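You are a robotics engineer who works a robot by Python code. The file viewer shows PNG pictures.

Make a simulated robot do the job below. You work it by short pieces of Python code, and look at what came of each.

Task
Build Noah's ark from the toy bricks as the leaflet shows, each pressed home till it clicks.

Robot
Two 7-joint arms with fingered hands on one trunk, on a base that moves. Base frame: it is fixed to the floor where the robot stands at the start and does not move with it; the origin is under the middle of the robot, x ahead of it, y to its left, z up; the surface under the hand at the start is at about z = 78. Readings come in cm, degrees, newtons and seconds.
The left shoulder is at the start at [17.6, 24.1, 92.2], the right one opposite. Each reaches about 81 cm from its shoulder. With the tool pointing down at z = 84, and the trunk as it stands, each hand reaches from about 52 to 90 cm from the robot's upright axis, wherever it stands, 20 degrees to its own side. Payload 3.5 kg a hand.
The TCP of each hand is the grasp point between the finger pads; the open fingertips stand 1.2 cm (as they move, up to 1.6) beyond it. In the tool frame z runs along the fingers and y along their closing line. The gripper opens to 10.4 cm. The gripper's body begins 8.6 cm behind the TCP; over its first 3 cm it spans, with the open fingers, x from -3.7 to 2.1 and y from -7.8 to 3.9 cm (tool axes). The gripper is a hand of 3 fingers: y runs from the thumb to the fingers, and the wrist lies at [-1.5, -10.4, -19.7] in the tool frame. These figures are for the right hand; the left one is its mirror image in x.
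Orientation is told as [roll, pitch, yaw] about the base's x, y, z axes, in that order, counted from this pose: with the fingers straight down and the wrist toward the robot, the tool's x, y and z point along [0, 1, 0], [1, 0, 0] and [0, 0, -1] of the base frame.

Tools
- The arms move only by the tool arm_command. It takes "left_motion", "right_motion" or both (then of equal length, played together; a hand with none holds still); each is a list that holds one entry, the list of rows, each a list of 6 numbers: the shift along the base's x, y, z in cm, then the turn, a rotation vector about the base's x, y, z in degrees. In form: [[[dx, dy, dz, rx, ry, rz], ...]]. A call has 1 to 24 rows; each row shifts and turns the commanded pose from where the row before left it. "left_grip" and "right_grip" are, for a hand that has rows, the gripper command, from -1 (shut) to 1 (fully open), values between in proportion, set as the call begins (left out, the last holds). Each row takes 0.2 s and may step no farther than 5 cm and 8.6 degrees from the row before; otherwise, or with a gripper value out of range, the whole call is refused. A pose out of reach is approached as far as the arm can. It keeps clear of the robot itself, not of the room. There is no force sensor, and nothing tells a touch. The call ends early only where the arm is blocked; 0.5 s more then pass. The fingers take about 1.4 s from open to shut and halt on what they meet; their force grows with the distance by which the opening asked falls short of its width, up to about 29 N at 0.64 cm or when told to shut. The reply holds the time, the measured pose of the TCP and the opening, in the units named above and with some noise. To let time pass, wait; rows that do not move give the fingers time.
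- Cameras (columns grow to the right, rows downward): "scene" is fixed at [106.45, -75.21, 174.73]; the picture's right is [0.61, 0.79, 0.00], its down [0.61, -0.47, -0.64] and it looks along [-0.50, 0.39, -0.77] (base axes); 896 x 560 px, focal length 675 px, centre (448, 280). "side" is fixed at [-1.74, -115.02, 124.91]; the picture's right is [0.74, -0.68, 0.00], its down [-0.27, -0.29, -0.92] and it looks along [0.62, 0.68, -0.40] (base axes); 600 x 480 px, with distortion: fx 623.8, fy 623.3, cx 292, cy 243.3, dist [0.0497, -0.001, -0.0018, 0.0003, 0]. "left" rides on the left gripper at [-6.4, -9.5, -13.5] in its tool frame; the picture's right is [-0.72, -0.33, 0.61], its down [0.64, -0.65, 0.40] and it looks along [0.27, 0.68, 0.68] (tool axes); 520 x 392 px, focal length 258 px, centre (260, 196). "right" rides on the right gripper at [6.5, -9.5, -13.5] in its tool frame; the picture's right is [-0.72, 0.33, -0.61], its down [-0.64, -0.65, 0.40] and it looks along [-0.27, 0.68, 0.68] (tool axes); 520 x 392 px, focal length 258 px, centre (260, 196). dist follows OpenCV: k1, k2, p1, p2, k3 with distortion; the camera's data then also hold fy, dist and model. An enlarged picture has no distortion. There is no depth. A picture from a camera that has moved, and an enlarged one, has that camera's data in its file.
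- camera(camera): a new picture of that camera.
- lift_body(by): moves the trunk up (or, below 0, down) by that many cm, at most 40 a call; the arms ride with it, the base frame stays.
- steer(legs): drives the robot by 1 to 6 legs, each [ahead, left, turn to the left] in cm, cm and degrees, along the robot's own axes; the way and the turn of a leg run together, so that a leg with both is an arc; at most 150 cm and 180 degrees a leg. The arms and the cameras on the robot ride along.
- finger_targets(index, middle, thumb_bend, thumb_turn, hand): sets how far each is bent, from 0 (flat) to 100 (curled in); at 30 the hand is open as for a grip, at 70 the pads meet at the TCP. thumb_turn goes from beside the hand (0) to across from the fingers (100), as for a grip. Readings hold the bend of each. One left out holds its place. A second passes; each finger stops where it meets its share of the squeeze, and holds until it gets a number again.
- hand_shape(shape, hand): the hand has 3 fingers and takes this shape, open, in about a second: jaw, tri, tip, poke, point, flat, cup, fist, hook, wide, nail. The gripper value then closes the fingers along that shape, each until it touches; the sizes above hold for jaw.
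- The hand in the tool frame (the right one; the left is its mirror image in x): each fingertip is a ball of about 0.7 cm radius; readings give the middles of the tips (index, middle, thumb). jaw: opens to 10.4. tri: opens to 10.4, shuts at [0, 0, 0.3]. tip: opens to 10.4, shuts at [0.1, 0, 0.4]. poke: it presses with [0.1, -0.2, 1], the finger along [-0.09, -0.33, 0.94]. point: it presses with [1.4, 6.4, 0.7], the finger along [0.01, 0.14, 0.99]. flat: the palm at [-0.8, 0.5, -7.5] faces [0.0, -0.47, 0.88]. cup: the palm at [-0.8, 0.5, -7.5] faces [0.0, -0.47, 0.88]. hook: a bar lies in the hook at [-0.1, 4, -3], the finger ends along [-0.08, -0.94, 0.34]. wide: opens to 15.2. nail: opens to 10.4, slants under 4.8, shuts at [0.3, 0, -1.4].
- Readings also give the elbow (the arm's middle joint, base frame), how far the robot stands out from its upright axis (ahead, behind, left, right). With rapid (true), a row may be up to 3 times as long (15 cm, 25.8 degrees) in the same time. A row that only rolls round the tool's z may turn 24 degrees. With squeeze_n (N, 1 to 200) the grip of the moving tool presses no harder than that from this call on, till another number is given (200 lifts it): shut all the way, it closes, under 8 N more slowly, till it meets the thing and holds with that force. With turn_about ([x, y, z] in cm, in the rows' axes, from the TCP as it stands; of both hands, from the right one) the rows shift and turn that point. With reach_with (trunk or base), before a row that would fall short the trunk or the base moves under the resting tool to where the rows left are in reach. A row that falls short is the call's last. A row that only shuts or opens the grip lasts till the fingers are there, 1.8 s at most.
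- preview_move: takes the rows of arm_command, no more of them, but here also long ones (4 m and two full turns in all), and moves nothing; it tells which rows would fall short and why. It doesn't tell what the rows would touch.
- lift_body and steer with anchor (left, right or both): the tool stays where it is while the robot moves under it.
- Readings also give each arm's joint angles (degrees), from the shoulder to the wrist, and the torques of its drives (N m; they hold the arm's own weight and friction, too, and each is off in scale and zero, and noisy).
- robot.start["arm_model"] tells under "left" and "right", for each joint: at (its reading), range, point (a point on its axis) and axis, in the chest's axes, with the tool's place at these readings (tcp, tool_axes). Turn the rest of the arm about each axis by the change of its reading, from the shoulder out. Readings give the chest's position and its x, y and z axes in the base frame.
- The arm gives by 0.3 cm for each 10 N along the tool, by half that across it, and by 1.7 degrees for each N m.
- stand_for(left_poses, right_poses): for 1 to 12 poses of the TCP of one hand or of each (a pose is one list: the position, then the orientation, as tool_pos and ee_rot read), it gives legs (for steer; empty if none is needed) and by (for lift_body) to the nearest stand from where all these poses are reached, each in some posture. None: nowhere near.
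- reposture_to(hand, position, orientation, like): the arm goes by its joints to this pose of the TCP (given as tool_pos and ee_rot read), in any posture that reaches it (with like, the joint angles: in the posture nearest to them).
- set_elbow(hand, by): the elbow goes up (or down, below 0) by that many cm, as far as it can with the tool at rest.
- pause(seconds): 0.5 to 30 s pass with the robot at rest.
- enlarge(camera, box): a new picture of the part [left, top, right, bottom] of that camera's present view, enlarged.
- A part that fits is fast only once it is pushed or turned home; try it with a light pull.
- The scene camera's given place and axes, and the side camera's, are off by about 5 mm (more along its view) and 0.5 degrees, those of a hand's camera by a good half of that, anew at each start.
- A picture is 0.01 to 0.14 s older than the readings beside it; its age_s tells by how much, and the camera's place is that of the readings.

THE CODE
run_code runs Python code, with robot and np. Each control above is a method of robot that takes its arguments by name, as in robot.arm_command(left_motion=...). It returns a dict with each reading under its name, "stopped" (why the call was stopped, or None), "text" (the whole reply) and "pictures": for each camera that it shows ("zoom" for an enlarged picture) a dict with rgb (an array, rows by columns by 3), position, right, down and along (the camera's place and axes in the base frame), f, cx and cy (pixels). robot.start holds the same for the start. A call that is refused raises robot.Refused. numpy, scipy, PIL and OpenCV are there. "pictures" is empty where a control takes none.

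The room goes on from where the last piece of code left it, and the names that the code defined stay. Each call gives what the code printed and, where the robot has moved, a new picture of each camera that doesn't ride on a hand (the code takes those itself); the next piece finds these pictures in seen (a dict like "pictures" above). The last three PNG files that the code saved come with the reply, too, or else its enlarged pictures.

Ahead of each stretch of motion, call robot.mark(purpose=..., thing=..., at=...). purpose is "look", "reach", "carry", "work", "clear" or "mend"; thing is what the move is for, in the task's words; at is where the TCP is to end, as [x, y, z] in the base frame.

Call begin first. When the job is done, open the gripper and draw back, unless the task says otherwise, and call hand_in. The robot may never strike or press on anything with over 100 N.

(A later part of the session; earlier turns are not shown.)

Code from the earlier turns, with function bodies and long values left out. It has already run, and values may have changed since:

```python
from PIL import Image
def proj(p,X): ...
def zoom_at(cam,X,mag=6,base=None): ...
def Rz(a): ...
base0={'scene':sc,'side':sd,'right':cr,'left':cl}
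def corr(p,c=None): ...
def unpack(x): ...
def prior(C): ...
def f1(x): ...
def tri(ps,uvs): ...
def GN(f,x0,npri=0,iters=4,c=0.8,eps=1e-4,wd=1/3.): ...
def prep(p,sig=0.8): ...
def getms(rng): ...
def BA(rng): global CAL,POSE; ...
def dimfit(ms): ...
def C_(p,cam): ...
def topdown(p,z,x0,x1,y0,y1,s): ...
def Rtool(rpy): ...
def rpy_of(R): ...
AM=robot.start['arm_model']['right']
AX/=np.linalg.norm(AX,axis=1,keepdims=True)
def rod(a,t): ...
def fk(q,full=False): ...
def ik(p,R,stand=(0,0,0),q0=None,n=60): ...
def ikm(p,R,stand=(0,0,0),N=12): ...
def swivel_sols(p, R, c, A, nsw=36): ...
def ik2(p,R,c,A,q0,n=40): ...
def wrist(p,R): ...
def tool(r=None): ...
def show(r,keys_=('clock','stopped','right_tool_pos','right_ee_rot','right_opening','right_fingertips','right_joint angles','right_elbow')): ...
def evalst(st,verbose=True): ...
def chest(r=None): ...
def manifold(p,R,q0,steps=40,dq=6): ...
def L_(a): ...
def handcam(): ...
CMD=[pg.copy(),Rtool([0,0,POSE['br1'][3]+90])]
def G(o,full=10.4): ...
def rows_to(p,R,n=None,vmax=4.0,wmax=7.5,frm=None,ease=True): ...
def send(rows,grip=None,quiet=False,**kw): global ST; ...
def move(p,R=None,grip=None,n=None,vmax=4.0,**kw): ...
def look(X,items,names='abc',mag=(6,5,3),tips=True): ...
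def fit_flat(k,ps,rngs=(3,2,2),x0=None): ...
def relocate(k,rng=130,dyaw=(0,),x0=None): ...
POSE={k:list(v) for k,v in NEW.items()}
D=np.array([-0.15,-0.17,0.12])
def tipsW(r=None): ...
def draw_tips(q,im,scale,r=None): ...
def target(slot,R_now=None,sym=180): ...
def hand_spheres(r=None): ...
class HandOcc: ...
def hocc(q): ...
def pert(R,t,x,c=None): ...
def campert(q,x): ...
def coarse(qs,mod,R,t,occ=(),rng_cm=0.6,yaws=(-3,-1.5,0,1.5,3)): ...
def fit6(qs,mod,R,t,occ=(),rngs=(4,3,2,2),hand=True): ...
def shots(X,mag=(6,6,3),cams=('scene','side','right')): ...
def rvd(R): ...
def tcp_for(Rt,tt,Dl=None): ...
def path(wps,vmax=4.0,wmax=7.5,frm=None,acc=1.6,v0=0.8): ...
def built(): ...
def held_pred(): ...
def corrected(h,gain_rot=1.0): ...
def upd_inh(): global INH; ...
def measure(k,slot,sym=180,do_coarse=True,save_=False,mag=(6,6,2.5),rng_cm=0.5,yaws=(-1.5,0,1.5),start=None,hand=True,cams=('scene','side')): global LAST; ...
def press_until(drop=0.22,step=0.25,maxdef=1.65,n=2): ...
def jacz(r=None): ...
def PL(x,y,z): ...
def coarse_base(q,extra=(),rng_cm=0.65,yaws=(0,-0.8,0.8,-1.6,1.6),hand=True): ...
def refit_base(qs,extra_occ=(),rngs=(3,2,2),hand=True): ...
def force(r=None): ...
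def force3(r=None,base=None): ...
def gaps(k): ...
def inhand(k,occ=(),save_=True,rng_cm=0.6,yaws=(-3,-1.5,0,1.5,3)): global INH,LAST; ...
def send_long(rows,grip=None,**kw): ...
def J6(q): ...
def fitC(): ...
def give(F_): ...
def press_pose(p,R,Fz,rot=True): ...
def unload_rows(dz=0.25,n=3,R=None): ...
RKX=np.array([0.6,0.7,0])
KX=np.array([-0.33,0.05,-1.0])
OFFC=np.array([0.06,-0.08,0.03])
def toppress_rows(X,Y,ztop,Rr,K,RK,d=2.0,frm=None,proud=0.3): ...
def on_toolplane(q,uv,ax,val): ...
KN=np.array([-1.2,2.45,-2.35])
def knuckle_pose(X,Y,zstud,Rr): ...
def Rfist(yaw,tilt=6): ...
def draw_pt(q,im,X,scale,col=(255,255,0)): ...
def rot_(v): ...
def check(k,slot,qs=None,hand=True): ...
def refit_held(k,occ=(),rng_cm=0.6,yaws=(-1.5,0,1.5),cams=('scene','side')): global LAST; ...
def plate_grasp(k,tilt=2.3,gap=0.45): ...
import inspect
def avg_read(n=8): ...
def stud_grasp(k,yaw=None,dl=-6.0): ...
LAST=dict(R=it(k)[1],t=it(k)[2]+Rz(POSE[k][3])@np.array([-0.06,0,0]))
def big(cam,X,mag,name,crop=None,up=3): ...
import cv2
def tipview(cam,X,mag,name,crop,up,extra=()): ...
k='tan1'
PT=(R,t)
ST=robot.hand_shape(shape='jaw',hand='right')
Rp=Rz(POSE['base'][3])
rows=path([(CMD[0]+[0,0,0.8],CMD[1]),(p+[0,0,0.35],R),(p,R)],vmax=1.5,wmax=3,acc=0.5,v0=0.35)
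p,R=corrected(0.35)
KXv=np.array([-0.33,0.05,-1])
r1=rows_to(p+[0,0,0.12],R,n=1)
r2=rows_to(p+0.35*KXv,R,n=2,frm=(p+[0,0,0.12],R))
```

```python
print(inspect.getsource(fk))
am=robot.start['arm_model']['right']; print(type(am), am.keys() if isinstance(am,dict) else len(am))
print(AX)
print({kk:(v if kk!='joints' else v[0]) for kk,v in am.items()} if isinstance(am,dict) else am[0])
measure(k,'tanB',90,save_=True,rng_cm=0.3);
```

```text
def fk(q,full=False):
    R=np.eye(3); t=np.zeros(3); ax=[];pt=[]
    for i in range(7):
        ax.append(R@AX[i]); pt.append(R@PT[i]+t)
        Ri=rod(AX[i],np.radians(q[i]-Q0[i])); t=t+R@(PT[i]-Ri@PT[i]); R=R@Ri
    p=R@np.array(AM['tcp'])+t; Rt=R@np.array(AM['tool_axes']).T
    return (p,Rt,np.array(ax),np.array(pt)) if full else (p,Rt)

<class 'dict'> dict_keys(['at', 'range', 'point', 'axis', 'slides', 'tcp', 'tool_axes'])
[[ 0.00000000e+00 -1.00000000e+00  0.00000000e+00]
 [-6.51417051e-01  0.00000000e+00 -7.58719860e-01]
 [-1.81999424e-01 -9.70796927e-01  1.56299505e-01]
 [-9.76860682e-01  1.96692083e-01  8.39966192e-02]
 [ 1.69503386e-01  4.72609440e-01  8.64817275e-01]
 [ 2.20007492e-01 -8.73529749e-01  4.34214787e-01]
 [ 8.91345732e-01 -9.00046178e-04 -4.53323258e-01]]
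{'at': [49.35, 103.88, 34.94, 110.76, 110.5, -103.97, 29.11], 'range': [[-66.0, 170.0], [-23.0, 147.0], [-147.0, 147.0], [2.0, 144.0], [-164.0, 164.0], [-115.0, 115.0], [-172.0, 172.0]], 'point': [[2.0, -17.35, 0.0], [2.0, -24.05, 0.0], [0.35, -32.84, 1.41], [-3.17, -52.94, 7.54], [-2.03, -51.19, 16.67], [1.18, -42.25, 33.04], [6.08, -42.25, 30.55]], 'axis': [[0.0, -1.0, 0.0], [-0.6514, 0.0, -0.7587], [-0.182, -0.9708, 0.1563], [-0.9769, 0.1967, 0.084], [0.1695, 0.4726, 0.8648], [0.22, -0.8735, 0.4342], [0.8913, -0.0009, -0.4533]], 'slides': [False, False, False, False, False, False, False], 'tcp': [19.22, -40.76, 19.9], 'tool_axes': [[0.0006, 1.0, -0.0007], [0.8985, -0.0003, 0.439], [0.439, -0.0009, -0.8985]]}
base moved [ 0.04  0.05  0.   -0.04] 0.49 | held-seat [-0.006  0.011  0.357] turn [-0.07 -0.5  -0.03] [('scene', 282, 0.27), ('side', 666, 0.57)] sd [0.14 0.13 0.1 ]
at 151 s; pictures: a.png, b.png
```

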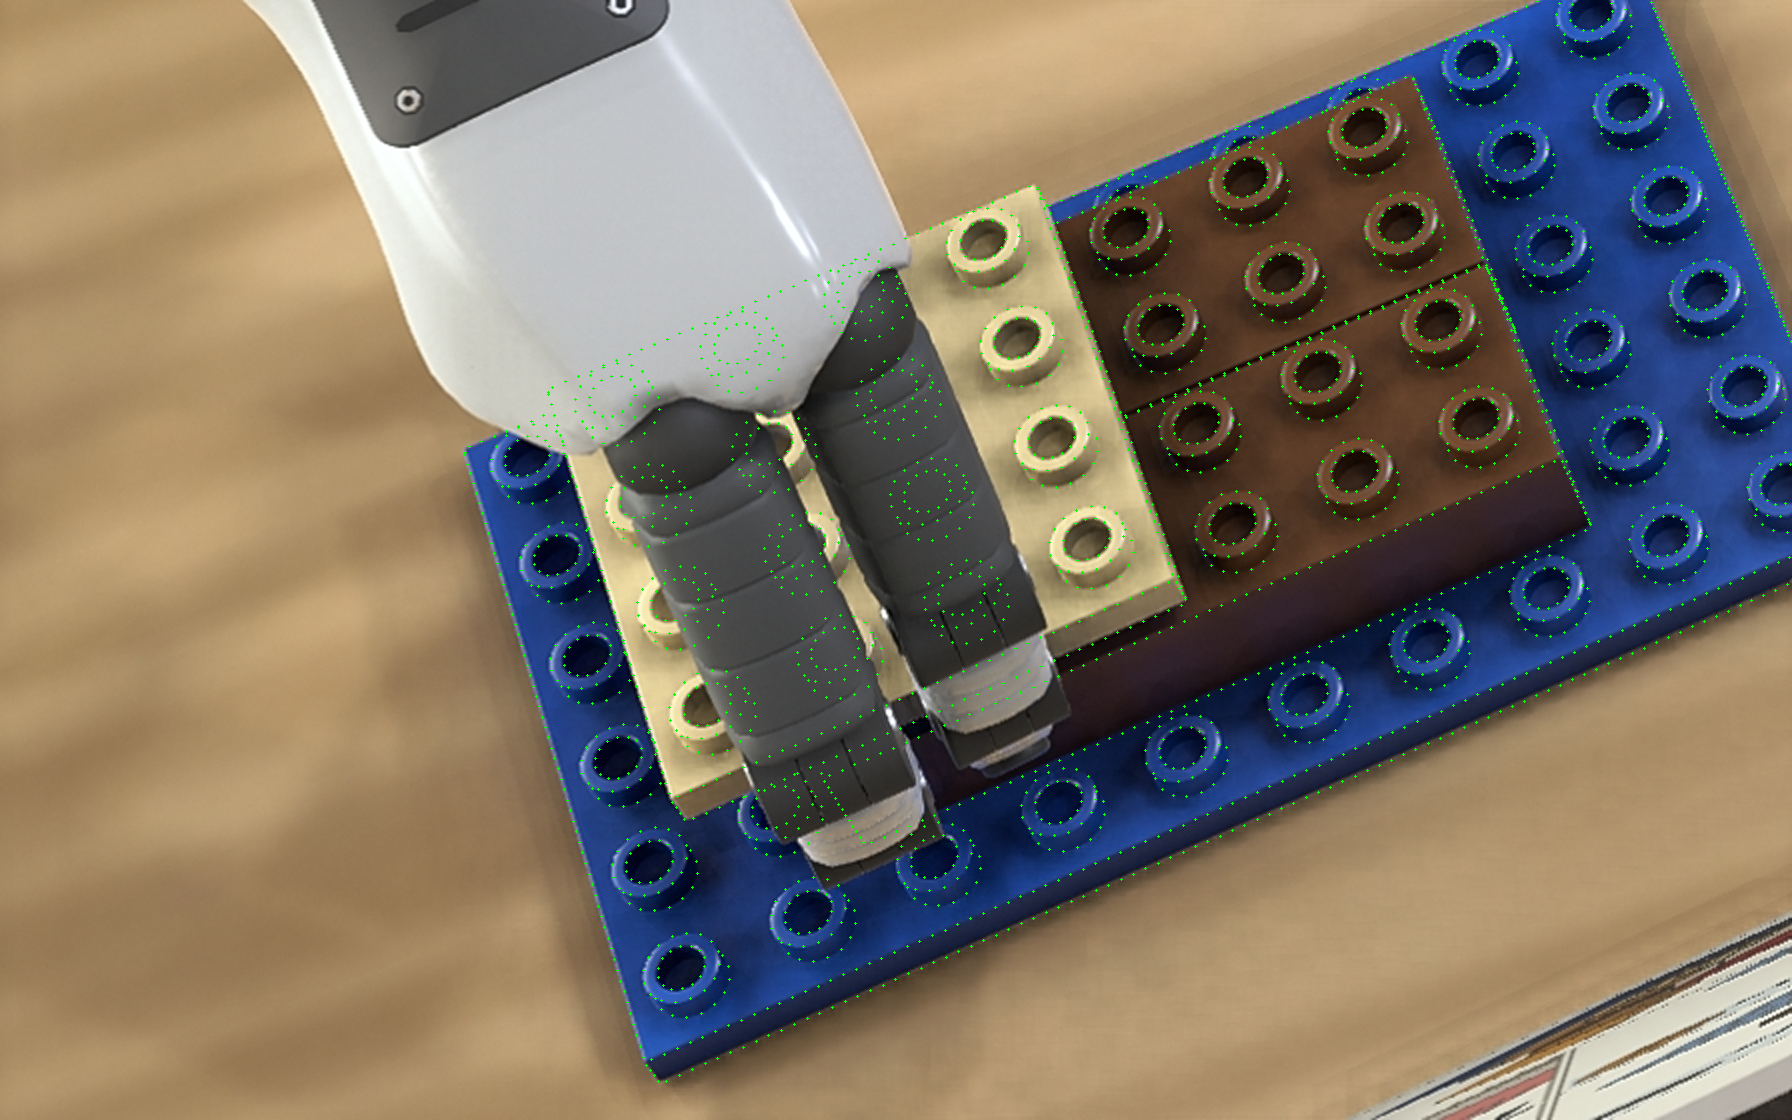

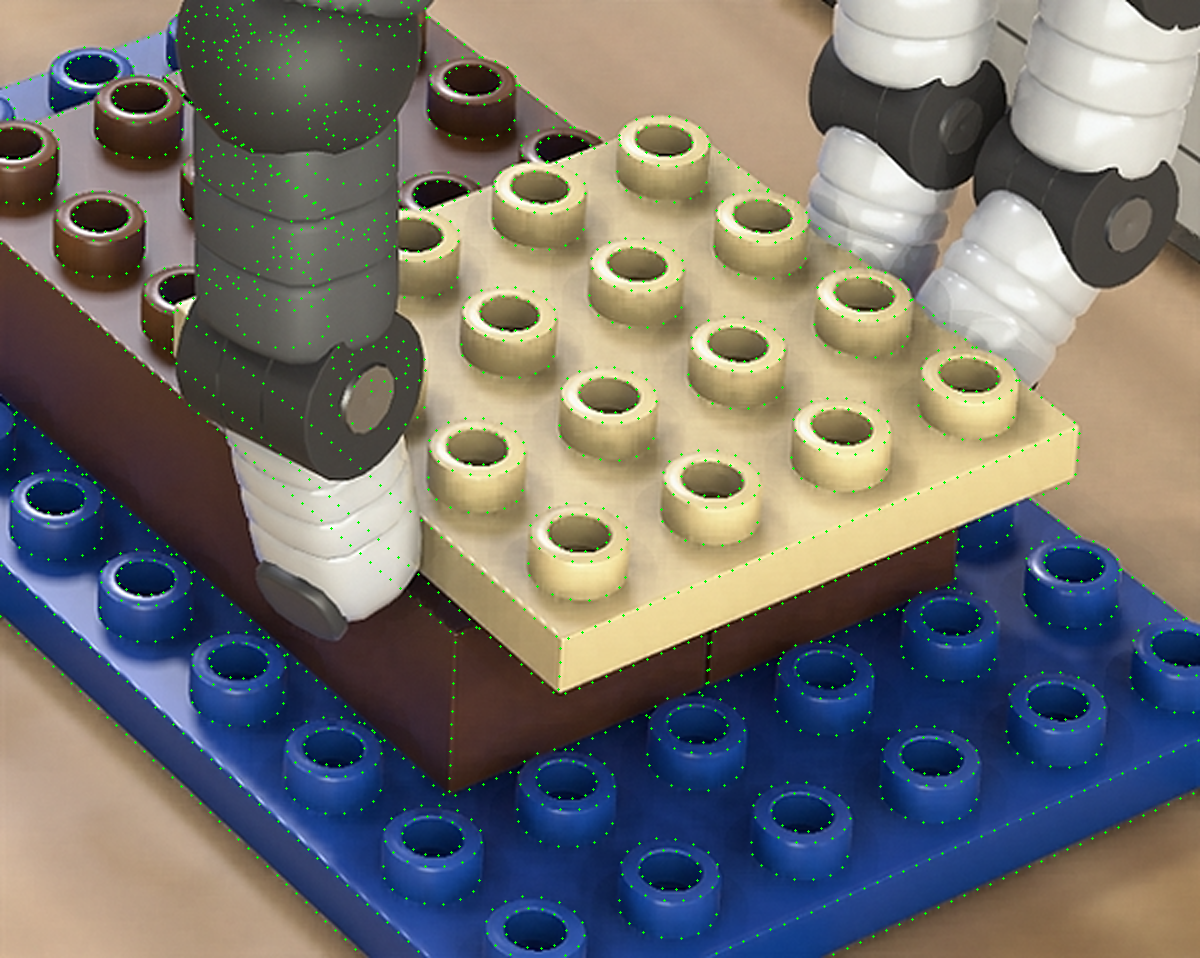

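```python
PT=np.array(AM['point']); print(force3(),KN)
RF=Rfist(POSE['base'][3]-90); zst=2.56+0.35+1.08
pk=knuckle_pose(-2.4,0,zst,RF); print(pk,rpy_of(RF))
robot.mark(purpose='clear',thing='tan 4x4 plate',at=L_(pk+[0,0,3.8]))
pm=tool()[0]
send([L_(np.r_[(pm-OFFC+[0,0,0.0]-CMD[0])*0.7,0,0,0]),[0]*6],G(8.5),squeeze_n=200,quiet=True)
rows=path([(CMD[0]+[0,0,2.2],CMD[1]),(pk+[0,0,3.9],RF)],vmax=2,wmax=4,acc=0.7,v0=0.6); print(len(rows))
send(rows)
robot.mark(purpose='work',thing='tan 4x4 plate',at=L_(pk-[0,0,0.35]))
ST=robot.finger_targets(index=100,middle=100,thumb_bend=10,thumb_turn=97,hand='right'); show(ST); print(ST['right_bend'])
measure(k,'tanB',90,save_=True,rng_cm=0.3,start=(LAST['R'],LAST['t']));
```

```text
(array([-0.4, -1.3,  5.3]), array([-0.04, -0.09,  0.22,  0.08, -0.03, -0.01, -0.03])) [-1.2   2.45 -2.35]
[ 43.2851878  -72.53625337  79.77858295] [  0.           6.         -10.16673949]
5
clock=153.8 stopped=None tool_pos=[43.44, -72.73, 83.67] ee_rot=[0.0, 5.9, -10.2] opening=8.64 fingertips=[[0.64, 4.91, 0.42], [-1.1, 5.01, 0.38], [-0.02, -4.99, 0.28]] joint angles=[-34.4, 65.5, 50.2, 59.4, 93.9, -60.6, -44.0] elbow=[18.4, -50.43, 107.93]
  meas-cmd [ 0.15 -0.19 -0.01] [-0.02 -0.1  -0.03]
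clock=155.1 stopped=None tool_pos=[43.43, -72.72, 83.65] ee_rot=[0.1, 6.0, -10.2] opening=4.93 fingertips=[[0.5, -1.19, -1.22], [-1.03, 3.29, 0.42], [0.63, -7.6, -0.61]] joint angles=[-34.3, 65.5, 50.0, 59.2, 93.9, -60.7, -44.1] elbow=[18.13, -50.55, 107.97]
[79.0, 50.0, 0.0, 94.0]
base moved [-0.04  0.02  0.   -0.02] 0.49 | held-seat [-0.006  0.008  0.359] turn [-0.   -0.67 -0.03] [('scene', 641, 0.27), ('side', 750, 0.5)] sd [0.11 0.12 0.08]
at 155 s; pictures: scene, side, a.png, b.png
```

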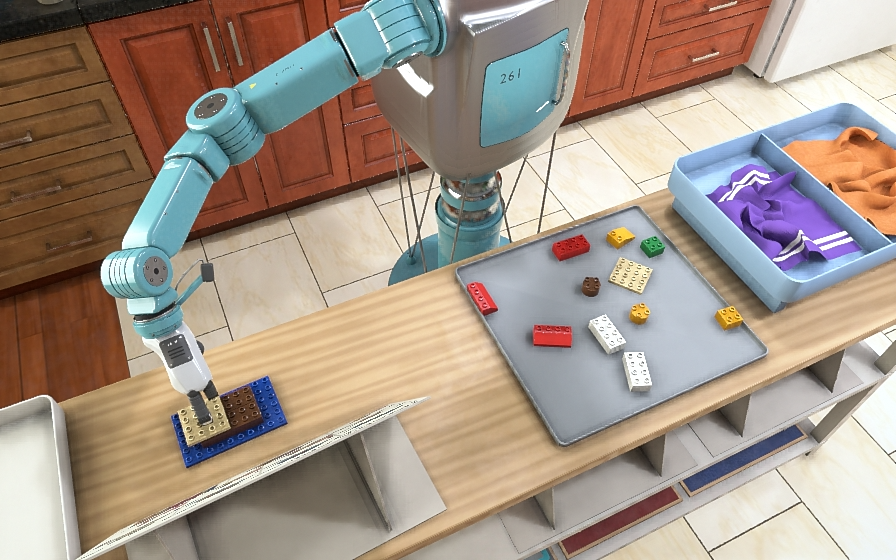

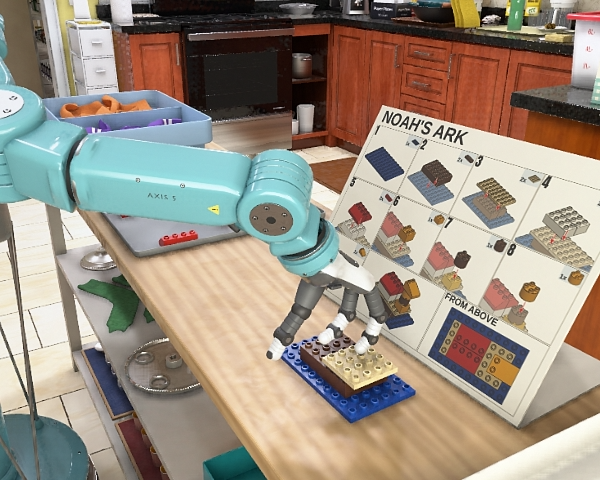

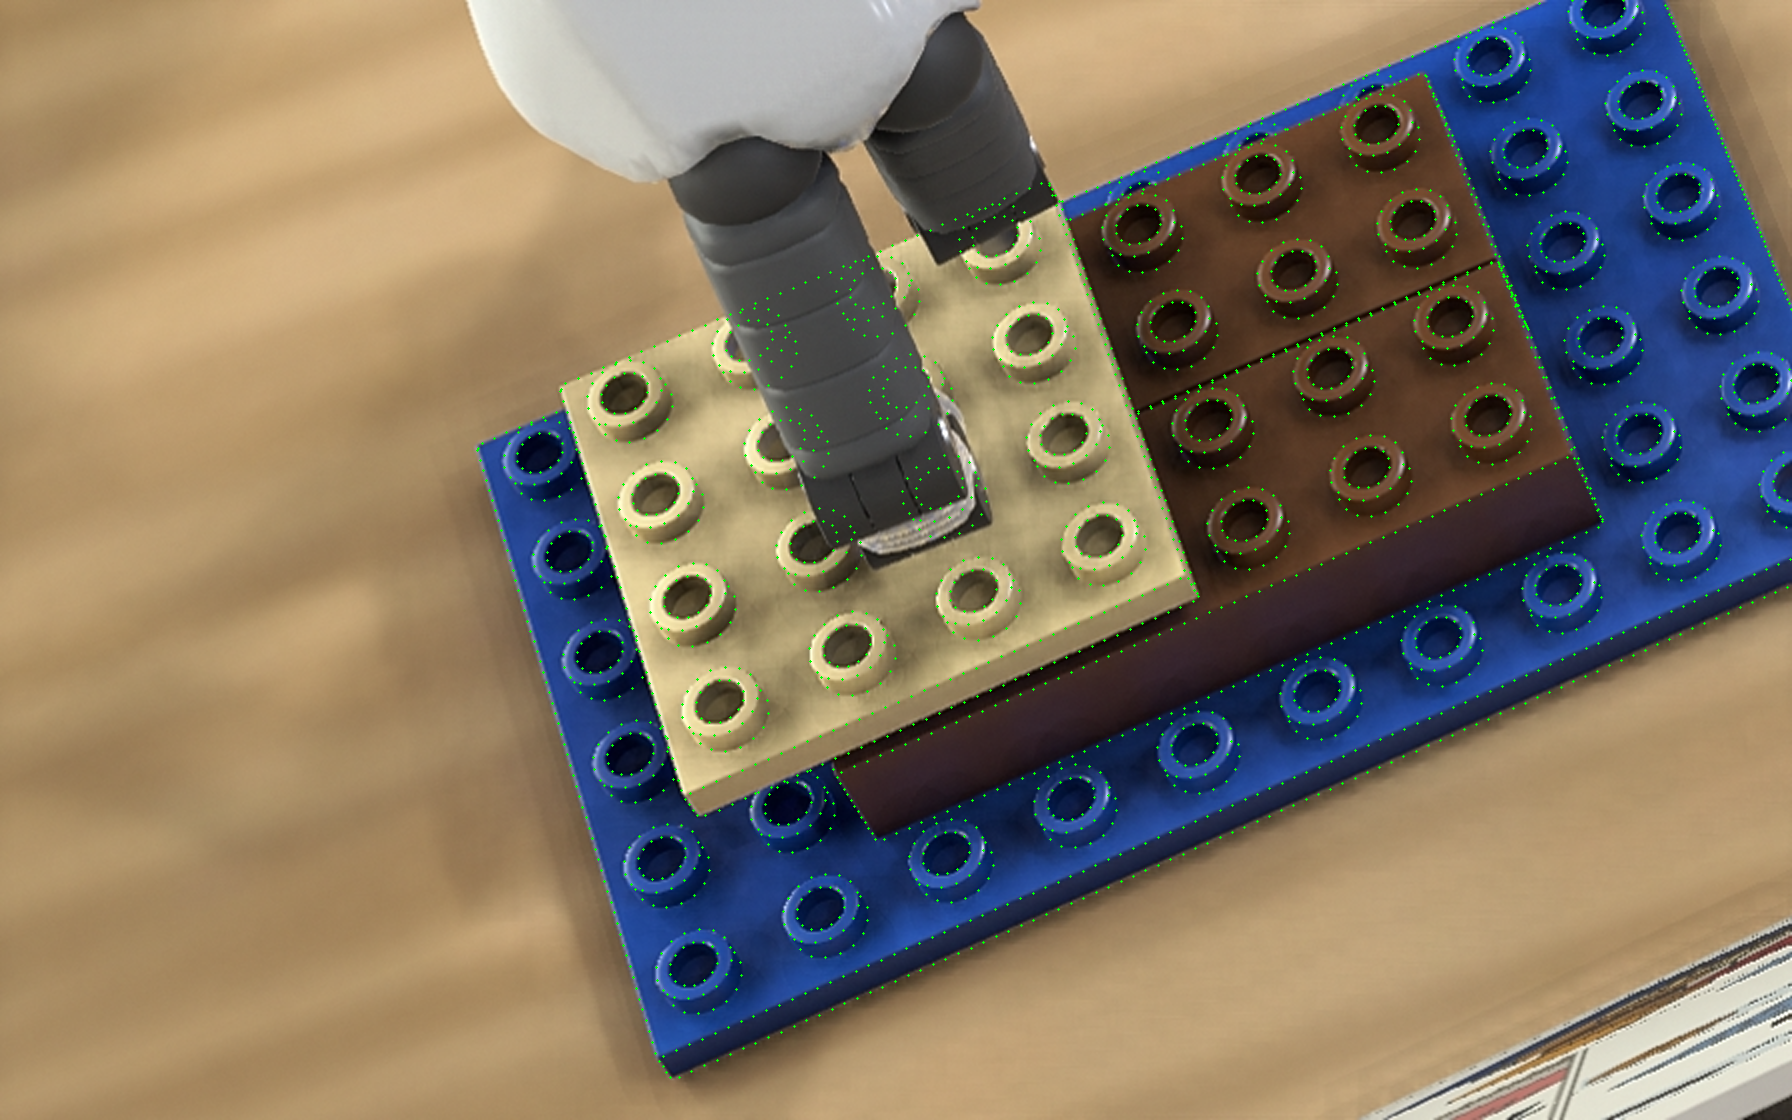

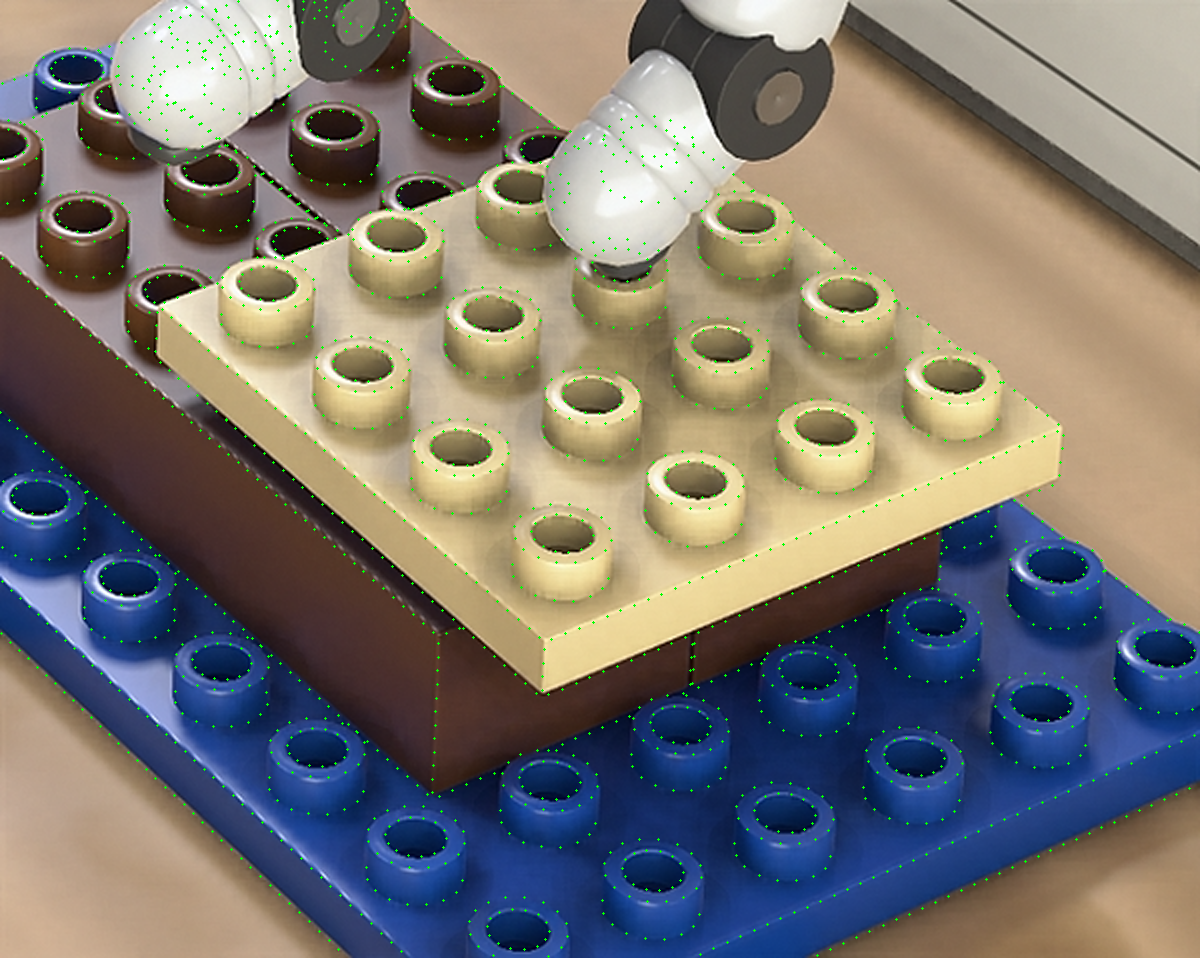

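```python
send([[0,0,0.4,0,0,0],[0,0,0.4,0,0,0]],quiet=True)
ST=robot.finger_targets(index=100,middle=100,thumb_bend=10,thumb_turn=97,hand='right'); show(ST); print(ST['right_bend'])
```

```text
clock=157.4 stopped=None tool_pos=[43.33, -72.59, 84.39] ee_rot=[0.1, 6.0, -10.2] opening=6.14 fingertips=[[0.34, -1.23, -4.96], [-1.01, -1.55, -2.55], [0.58, -7.45, -0.35]] joint angles=[-35.4, 65.5, 52.0, 60.2, 93.3, -61.7, -43.3] elbow=[18.28, -50.59, 107.98]
[95.0, 85.0, 14.0, 92.0]
at 157 s; pictures: scene, side
```

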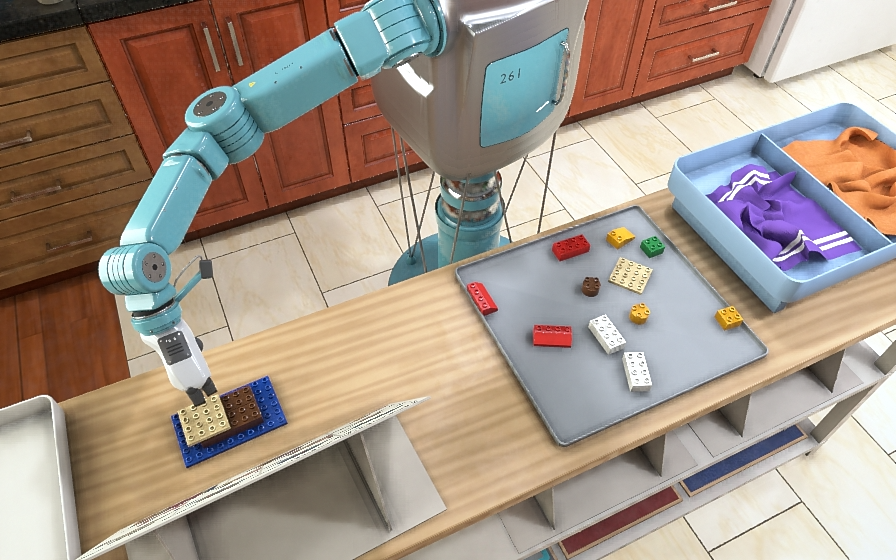

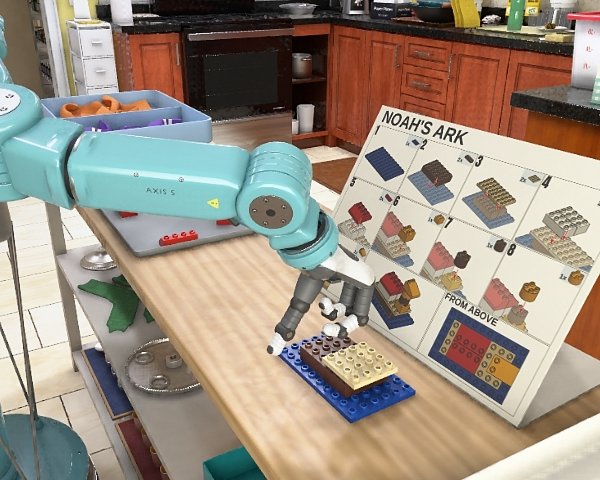

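```python
pk=knuckle_pose(-2.4,0,zst,RF)
send(rows_to(pk+[-0.05,0.08,1.5],RF,n=4)); print(ST['right_bend']); t0=np.array(ST['right_joint torques'])
def knview():
    p_,R_=tool(); Kp=p_+R_@KN-D
    for cam,n in (('side','a'),('scene','b')):
        q=corr(zoom_at(cam,Kp,5,base0[cam])); im=np.ascontiguousarray(q['rgb']).copy()
        im=cv2.resize(im,None,fx=2,fy=2,interpolation=cv2.INTER_CUBIC)
        for dz in (0,-0.5,-1,-1.5):
            u=(np.array(proj(q,Kp+[0,0,dz])).ravel()+0.5)*2; cv2.circle(im,(int(u[0]),int(u[1])),4,(255,0,255) if dz==0 else (0,255,0),-1)
        Image.fromarray(im).save(n+'.png')
knview()
```

```text
clock=158.8 stopped=None tool_pos=[43.35, -72.65, 81.19] ee_rot=[0.1, 6.0, -10.2] opening=7.21 fingertips=[[0.51, -0.52, -5.8], [-0.94, -1.29, -5.23], [0.66, -7.41, -0.46]] joint angles=[-29.7, 64.7, 44.1, 56.4, 94.5, -58.3, -46.7] elbow=[18.77, -50.21, 107.16]
  meas-cmd [ 0.16 -0.22 -0.09] [ 0.1  -0.02 -0.04]
[100.0, 97.0, 13.0, 92.0]
at 159 s; pictures: scene, side, a.png, b.png
```

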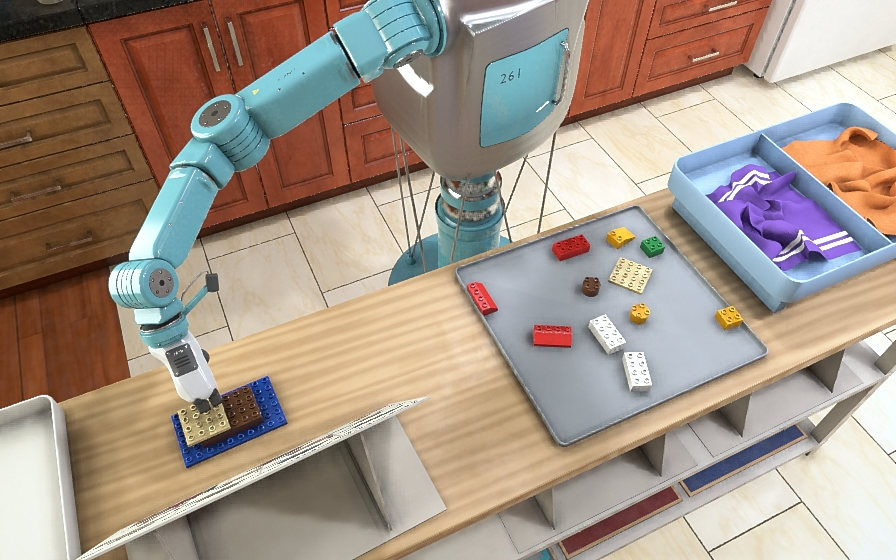

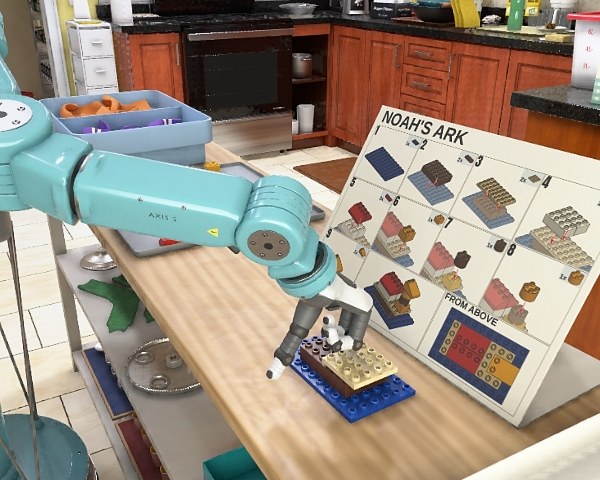

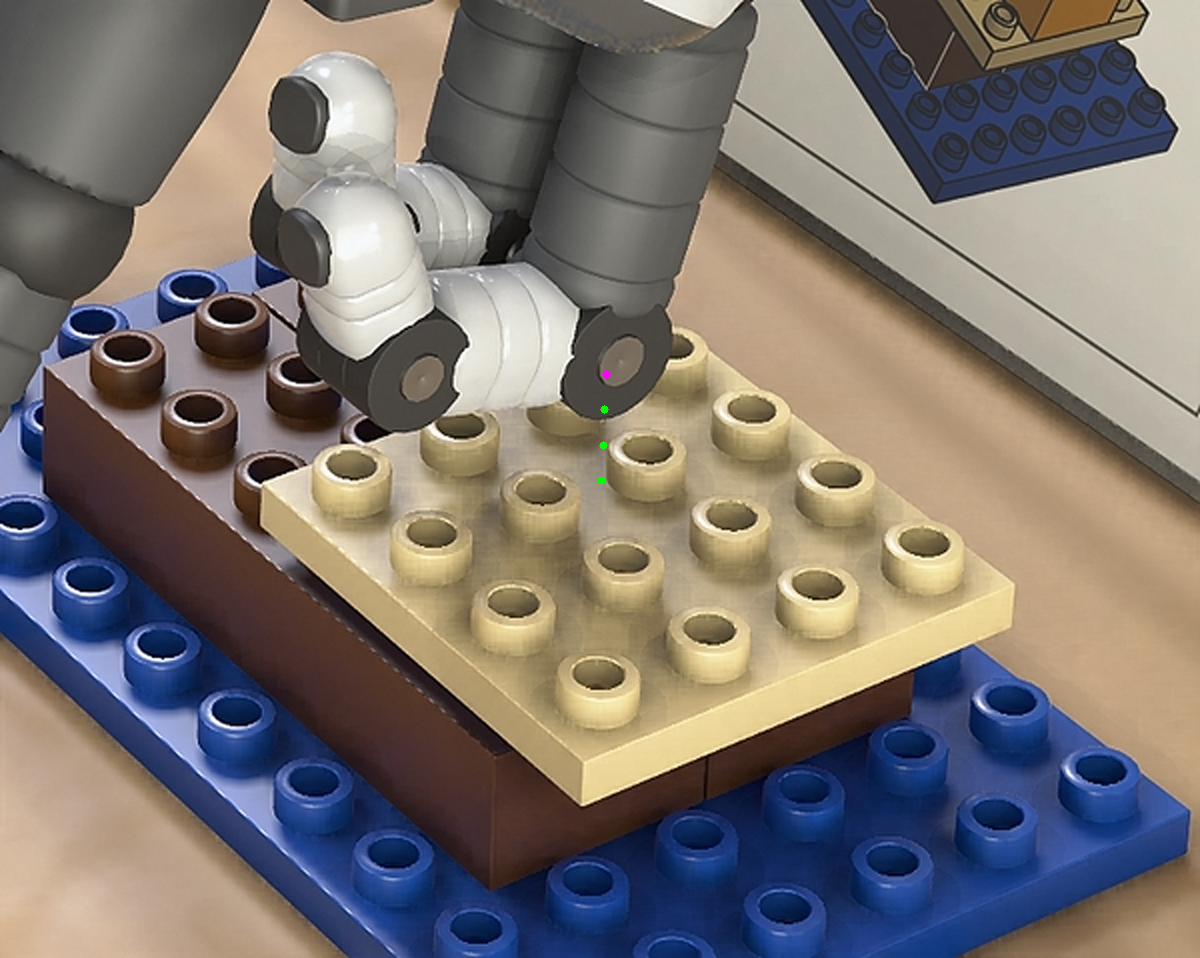

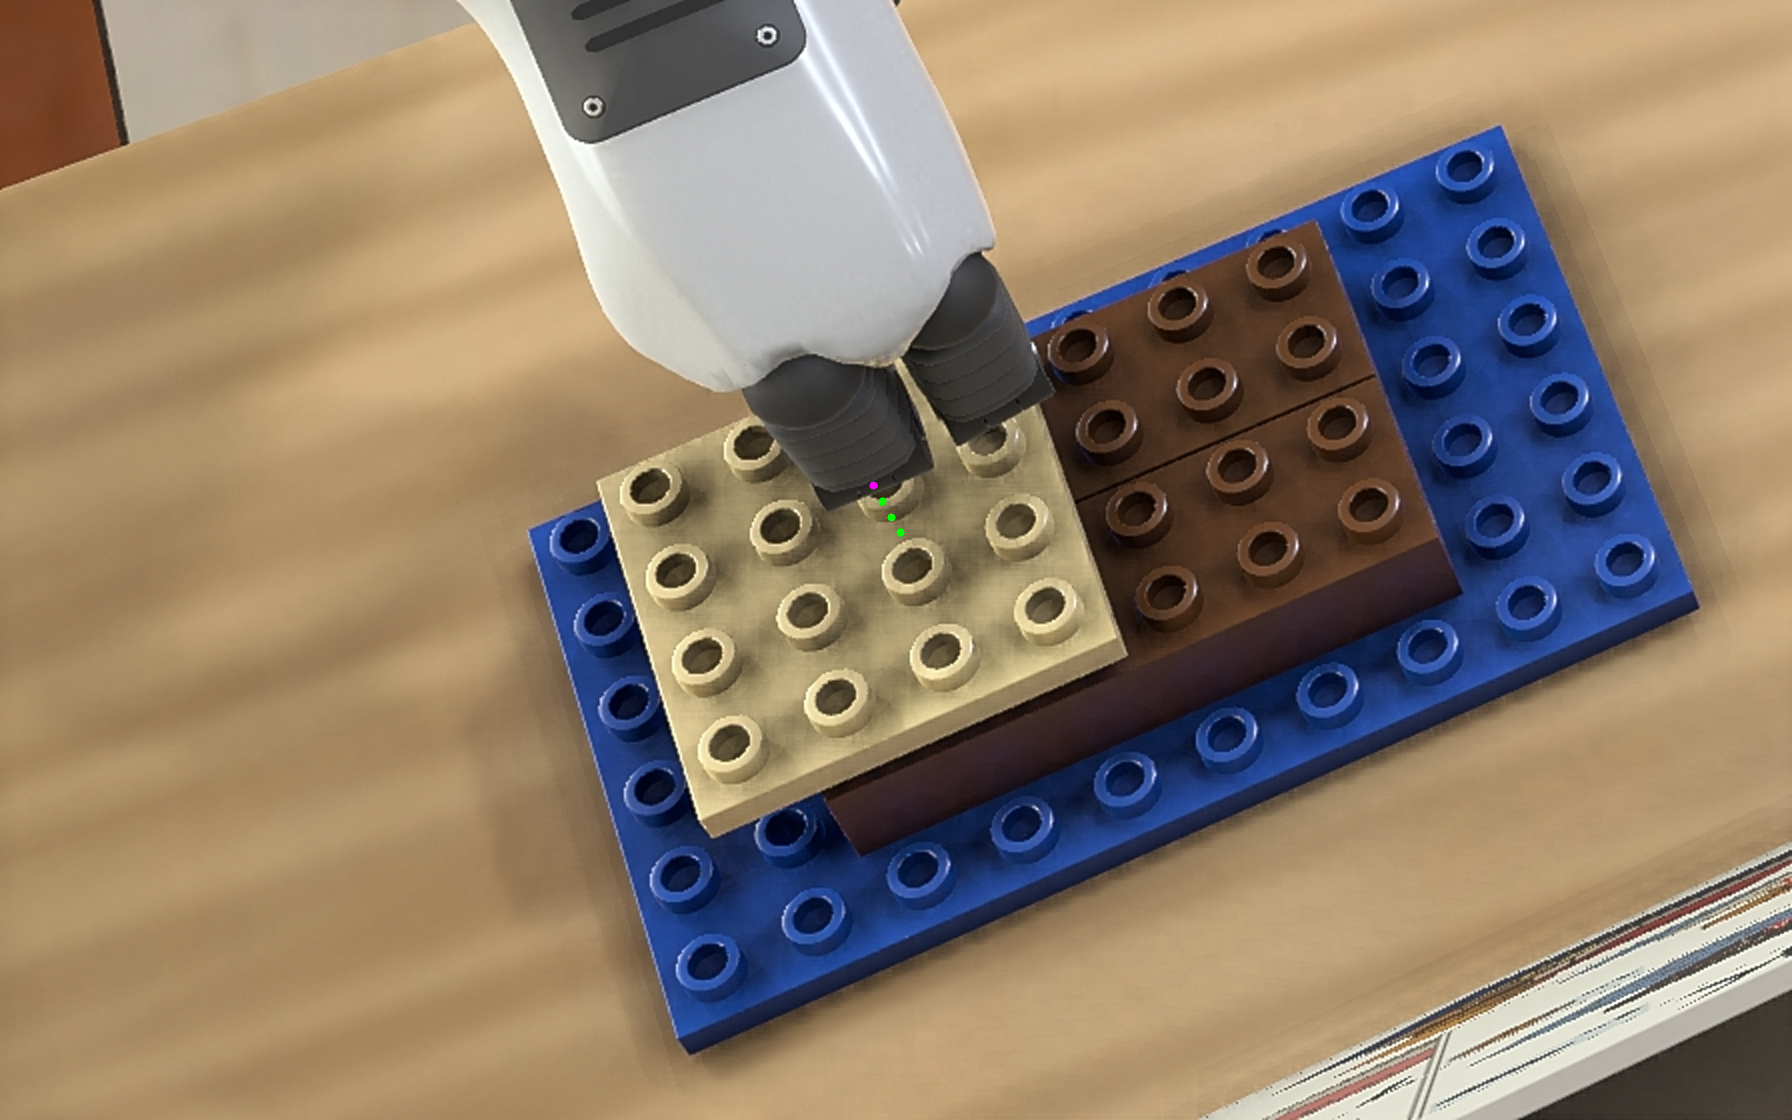

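```python
def kpress_rows(pk,RF,d1=1.9,d2=1.3):
    r=rows_to(pk+[0,0,0.15],RF,n=2,ease=False); a=(pk+[0,0,0.15],RF)
    b=(pk+d1*np.array(KX),RF); r+=rows_to(b[0],b[1],n=4,frm=a,ease=False)
    if d2>0: r+=rows_to(b[0]-[0,0,d2],RF,n=3,frm=b,ease=False)
    return r
pk=knuckle_pose(-2.4,-0.25,zst,RF)+[-0.05,0.1,0]
send(kpress_rows(pk,RF)); print(force3(),ST['right_bend'])
measure(k,'tanB',90,save_=True,rng_cm=0.4,start=(LAST['Rt'],LAST['tt']+[0,0,0.1]));
```

```text
clock=161.1 stopped=None tool_pos=[43.77, -72.68, 79.12] ee_rot=[-1.7, 2.4, -10.2] opening=7.24 fingertips=[[0.51, -0.52, -5.8], [-1.0, -0.82, -5.75], [0.64, -7.48, -0.56]] joint angles=[-25.0, 63.0, 38.7, 53.2, 97.4, -53.1, -52.4] elbow=[18.99, -49.71, 105.72]
  meas-cmd [ 0.96 -0.32  2.54] [-2.31 -3.24  0.09]
(array([-1.8,  1.7, 42. ]), array([ 0.29,  1.05, -1.27,  0.17, -0.23, -0.06,  0.17])) [100.0, 100.0, 12.0, 92.0]
base moved [ 0.   -0.01  0.    0.01] 0.5 | held-seat [-0.013  0.004  0.003] turn [-0.03 -0.14 -0.01] [('scene', 682, 0.26), ('side', 717, 0.71)] sd [0.13 0.12 0.09]
at 161 s; pictures: scene, side, a.png, b.png
```

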